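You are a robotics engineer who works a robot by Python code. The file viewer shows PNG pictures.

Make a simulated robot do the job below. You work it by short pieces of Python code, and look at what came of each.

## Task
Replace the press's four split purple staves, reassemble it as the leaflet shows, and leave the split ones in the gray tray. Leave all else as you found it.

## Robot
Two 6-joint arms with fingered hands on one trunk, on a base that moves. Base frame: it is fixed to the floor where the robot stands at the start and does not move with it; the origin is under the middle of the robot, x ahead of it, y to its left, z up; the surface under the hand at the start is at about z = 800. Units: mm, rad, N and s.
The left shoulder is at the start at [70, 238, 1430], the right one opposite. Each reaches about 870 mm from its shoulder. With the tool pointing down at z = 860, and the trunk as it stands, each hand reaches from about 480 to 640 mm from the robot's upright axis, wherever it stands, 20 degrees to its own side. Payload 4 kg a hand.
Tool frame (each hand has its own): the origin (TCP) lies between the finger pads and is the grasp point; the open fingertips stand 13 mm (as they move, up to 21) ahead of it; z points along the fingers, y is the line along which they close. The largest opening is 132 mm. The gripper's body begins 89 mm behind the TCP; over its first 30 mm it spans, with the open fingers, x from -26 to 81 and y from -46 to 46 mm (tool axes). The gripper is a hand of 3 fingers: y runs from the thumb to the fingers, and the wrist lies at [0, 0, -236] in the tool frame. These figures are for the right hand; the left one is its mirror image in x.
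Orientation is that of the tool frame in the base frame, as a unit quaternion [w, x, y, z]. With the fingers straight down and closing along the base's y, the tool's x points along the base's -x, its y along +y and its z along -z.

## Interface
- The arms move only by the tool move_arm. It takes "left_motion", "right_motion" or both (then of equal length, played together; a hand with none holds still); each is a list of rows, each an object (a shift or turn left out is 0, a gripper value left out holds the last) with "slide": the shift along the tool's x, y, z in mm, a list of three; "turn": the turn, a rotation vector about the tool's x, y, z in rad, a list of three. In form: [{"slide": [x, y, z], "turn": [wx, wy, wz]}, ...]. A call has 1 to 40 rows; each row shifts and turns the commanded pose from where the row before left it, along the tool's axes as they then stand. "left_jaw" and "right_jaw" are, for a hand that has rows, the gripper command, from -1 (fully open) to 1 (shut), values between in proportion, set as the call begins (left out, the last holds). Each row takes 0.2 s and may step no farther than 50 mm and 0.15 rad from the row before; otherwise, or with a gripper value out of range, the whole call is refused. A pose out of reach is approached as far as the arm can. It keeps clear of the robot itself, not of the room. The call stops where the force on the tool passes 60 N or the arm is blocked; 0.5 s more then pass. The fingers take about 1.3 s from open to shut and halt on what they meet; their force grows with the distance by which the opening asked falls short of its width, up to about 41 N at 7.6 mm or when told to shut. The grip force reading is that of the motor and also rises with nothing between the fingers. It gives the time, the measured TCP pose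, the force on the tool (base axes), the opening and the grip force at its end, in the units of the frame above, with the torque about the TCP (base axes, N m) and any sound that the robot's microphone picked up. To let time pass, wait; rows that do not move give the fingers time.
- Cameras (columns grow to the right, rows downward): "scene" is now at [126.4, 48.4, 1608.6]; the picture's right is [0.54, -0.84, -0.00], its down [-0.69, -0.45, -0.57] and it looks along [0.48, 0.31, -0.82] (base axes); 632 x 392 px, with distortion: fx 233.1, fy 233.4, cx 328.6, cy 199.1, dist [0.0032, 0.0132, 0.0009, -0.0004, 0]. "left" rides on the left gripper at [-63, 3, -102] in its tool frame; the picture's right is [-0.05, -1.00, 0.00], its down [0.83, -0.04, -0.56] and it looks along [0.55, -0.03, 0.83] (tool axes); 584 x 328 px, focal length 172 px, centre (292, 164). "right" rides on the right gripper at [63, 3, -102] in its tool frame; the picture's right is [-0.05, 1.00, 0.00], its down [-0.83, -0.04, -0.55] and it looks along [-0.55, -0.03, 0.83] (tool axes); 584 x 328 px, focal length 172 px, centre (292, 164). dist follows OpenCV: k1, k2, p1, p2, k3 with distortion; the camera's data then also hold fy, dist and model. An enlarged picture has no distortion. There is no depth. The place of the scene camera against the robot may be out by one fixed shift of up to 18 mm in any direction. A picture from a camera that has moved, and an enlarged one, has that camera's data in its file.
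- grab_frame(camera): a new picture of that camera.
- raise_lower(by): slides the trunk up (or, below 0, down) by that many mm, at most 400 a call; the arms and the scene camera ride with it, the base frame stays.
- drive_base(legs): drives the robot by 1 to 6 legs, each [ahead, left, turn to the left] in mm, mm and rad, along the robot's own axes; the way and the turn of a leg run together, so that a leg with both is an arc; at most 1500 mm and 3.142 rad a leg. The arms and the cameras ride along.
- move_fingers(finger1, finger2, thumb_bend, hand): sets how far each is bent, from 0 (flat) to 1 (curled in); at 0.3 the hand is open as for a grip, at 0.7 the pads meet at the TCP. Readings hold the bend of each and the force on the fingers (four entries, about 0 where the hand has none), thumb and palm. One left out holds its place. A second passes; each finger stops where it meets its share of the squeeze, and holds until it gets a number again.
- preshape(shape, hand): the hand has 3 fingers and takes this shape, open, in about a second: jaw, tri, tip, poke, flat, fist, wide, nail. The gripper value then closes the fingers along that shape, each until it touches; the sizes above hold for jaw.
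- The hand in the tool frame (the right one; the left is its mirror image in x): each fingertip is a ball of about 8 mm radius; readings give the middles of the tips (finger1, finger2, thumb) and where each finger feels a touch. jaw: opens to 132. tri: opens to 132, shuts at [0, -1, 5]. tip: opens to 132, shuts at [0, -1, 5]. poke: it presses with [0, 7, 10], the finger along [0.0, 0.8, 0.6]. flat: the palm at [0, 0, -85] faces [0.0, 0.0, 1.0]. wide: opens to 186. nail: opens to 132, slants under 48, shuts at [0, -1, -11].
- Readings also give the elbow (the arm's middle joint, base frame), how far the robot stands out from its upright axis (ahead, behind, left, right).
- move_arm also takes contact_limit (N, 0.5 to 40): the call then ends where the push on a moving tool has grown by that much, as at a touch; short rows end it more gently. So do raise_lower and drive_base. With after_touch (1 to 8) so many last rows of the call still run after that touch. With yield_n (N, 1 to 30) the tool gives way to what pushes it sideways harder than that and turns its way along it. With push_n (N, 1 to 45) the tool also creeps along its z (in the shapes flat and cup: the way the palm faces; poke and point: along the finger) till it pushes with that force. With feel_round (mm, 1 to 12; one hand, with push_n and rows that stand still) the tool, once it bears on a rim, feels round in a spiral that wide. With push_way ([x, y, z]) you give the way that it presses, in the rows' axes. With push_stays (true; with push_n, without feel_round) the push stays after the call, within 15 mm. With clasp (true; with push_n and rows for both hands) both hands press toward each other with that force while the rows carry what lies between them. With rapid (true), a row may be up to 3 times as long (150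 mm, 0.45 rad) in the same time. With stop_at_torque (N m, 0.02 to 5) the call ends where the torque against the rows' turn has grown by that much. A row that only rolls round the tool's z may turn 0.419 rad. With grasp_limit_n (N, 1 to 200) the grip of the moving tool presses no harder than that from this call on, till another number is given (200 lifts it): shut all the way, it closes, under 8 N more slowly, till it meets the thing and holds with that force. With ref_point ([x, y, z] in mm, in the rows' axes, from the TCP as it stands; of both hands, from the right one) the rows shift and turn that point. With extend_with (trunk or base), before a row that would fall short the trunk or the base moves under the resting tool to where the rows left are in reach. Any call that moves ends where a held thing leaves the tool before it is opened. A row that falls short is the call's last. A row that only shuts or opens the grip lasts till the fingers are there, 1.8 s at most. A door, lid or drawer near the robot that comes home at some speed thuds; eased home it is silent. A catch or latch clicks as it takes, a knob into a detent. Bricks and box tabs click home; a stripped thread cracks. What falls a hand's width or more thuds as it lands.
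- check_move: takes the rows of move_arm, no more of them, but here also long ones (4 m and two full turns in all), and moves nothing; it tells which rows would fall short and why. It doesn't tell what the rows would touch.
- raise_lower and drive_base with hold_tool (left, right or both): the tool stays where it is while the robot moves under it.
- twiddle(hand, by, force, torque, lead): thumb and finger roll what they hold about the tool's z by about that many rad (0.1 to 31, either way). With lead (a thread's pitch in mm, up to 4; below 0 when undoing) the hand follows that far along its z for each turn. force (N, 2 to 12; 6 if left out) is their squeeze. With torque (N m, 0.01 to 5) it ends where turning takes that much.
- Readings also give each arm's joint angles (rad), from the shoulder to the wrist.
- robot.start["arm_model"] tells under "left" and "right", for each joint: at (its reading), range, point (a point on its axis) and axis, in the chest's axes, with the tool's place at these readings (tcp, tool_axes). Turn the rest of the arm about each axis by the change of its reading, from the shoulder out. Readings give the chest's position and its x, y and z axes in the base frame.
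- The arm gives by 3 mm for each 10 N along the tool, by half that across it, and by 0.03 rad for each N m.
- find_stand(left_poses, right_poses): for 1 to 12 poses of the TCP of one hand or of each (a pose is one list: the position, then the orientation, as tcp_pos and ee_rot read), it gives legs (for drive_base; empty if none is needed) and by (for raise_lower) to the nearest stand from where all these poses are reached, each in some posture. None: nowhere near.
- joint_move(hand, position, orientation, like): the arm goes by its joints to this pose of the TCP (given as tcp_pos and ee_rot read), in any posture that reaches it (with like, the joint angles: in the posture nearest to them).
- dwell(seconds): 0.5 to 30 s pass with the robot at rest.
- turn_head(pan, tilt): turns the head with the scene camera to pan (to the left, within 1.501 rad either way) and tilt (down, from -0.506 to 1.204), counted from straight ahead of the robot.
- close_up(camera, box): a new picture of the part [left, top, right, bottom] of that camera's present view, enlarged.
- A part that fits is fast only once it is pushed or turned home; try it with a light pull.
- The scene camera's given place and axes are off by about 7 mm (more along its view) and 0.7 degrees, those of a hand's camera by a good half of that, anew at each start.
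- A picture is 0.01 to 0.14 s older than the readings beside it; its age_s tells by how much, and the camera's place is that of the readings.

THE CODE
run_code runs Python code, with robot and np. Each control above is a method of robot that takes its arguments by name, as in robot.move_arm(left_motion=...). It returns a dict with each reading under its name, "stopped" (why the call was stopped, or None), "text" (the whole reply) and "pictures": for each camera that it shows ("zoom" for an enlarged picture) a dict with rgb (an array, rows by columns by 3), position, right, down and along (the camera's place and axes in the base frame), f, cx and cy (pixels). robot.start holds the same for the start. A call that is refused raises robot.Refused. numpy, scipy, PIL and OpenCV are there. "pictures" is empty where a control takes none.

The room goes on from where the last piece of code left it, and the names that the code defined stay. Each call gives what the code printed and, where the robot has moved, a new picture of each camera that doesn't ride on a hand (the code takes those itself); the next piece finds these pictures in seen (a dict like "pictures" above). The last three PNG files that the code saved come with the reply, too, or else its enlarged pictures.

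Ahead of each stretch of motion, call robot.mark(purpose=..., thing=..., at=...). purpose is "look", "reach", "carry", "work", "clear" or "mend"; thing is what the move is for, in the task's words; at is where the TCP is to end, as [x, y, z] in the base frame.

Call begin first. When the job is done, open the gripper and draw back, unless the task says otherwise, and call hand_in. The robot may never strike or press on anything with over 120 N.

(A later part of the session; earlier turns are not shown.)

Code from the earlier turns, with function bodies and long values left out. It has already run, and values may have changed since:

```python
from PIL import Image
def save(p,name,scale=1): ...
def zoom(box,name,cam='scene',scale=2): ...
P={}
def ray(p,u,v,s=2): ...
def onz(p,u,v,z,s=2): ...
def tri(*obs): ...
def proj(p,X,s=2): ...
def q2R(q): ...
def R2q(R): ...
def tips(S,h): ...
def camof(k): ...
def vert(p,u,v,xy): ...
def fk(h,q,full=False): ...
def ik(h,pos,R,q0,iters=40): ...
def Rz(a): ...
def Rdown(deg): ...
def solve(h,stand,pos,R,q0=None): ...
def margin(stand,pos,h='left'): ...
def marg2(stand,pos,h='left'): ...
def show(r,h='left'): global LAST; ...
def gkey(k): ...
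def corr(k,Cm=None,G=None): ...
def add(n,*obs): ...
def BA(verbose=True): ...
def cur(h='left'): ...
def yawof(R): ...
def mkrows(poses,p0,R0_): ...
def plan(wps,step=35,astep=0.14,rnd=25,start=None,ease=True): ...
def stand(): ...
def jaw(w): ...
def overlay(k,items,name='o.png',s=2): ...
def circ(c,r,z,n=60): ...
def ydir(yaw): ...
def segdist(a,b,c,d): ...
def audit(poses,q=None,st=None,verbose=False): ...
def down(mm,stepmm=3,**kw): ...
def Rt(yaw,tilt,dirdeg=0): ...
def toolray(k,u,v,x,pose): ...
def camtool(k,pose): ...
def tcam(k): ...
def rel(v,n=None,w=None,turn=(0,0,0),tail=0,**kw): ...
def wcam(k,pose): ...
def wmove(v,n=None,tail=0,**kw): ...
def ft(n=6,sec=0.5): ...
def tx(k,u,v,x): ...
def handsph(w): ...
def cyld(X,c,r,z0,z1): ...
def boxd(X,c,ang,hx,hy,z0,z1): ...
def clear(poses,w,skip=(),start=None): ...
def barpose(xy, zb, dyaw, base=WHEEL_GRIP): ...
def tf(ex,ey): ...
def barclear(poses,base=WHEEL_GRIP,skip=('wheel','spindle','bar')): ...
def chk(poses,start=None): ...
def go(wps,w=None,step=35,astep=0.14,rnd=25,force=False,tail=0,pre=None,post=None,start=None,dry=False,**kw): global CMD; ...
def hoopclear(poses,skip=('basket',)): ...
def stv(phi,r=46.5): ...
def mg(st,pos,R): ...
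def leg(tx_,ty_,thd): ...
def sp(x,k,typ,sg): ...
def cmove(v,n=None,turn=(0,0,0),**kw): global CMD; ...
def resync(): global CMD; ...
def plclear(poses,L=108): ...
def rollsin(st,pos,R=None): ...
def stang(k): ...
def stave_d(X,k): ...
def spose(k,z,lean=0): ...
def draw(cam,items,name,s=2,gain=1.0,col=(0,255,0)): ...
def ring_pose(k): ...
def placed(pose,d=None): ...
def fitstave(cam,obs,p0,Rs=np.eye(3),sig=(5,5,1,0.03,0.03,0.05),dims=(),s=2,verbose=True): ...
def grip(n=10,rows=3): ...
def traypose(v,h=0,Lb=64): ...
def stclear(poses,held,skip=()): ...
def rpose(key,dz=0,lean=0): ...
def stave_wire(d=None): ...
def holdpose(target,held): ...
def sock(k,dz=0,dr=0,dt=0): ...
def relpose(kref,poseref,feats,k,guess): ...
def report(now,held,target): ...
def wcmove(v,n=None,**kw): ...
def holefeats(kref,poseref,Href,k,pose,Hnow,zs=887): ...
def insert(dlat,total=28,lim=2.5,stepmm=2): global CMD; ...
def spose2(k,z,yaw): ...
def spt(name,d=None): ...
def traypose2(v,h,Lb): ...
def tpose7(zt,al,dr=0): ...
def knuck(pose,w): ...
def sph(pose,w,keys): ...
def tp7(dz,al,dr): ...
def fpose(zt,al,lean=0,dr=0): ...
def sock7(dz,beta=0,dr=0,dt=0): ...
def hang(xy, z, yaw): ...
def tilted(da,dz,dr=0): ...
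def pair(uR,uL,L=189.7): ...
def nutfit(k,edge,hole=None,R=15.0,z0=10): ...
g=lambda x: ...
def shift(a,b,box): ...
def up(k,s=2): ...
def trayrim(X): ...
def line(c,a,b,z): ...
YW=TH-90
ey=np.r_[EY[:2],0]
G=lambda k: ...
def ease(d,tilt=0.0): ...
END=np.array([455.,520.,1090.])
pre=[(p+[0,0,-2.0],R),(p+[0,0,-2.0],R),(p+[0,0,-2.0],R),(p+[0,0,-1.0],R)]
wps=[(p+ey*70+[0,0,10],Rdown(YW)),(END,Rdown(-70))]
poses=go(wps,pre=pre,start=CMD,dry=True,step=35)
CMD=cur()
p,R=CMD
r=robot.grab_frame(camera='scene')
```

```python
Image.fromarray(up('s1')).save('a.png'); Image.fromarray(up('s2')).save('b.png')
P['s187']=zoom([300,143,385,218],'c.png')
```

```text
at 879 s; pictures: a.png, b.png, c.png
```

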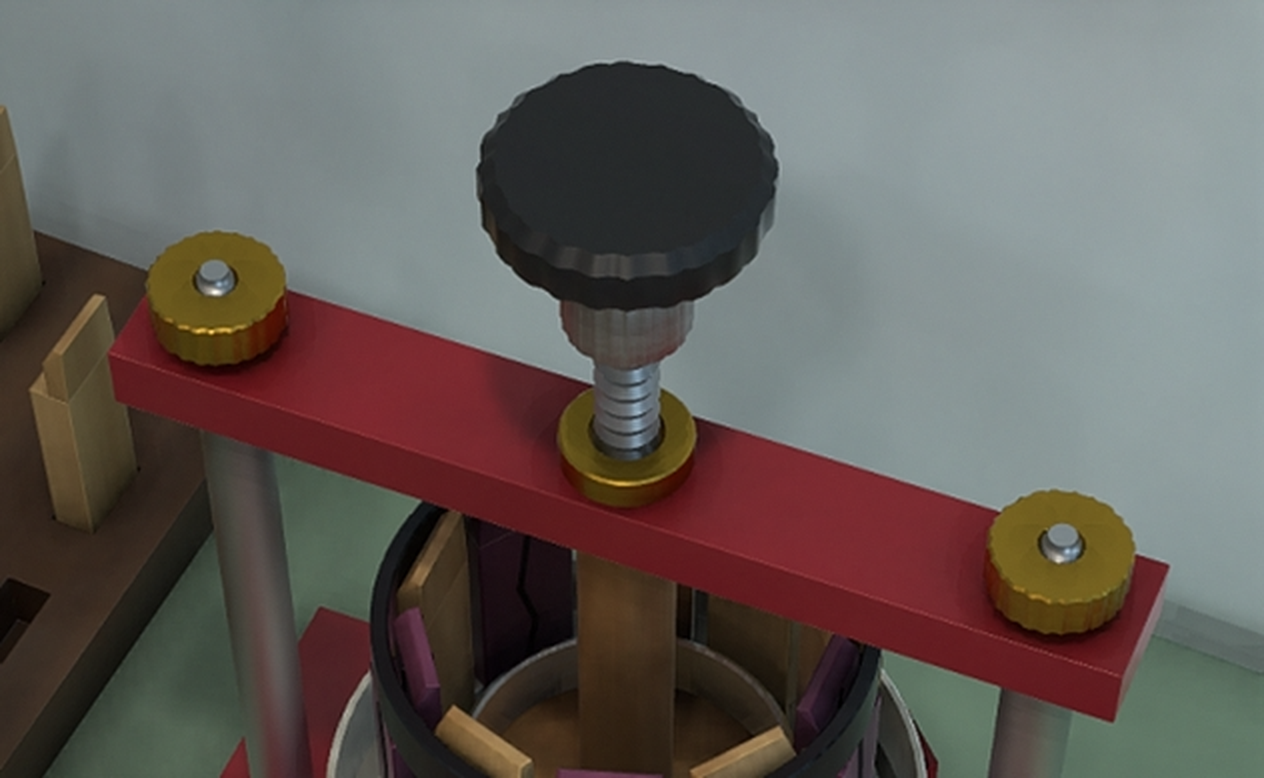

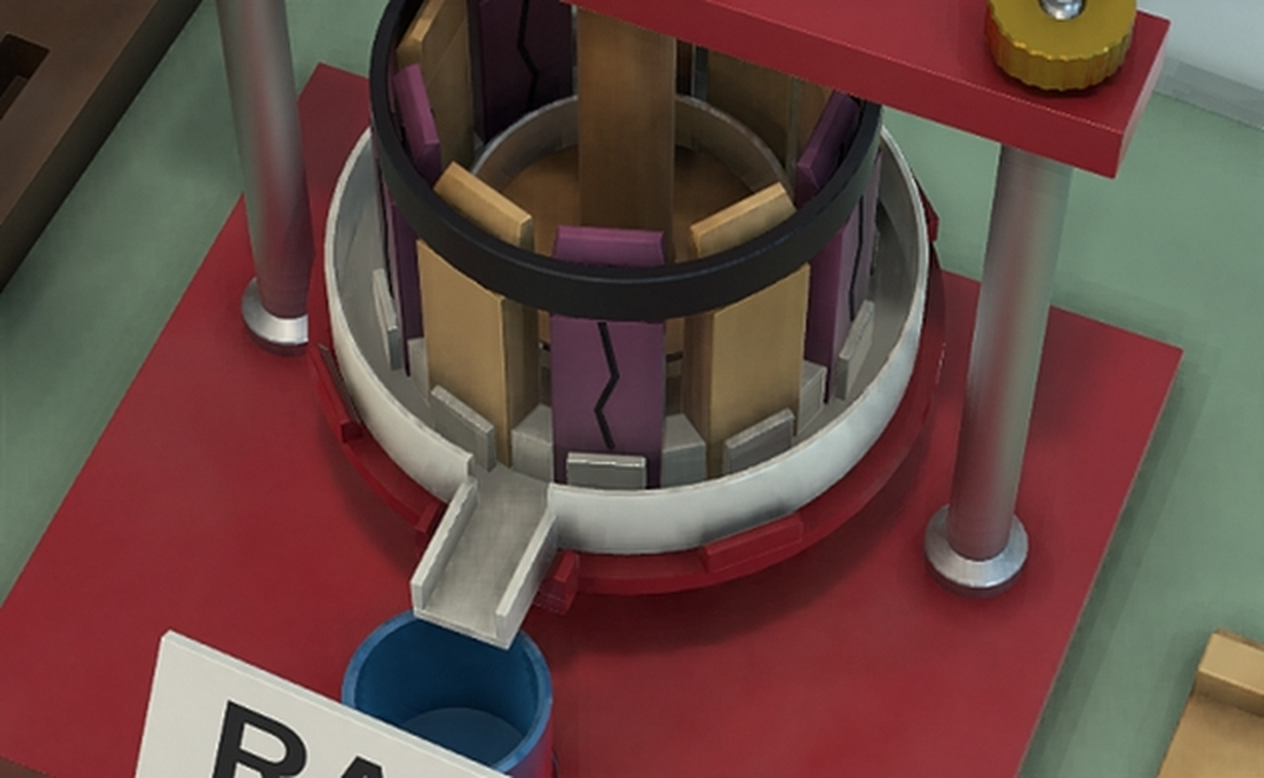

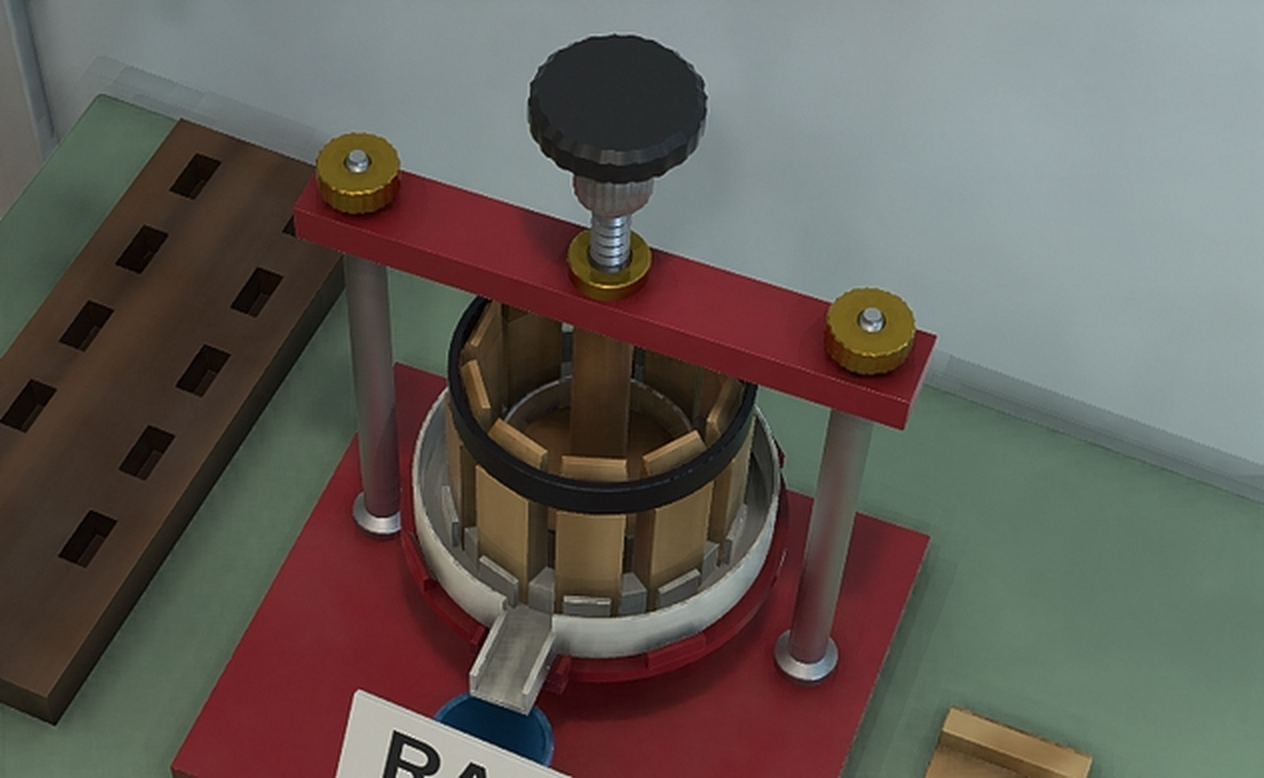

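Request:
hand_in()

```text
Handed in.
```

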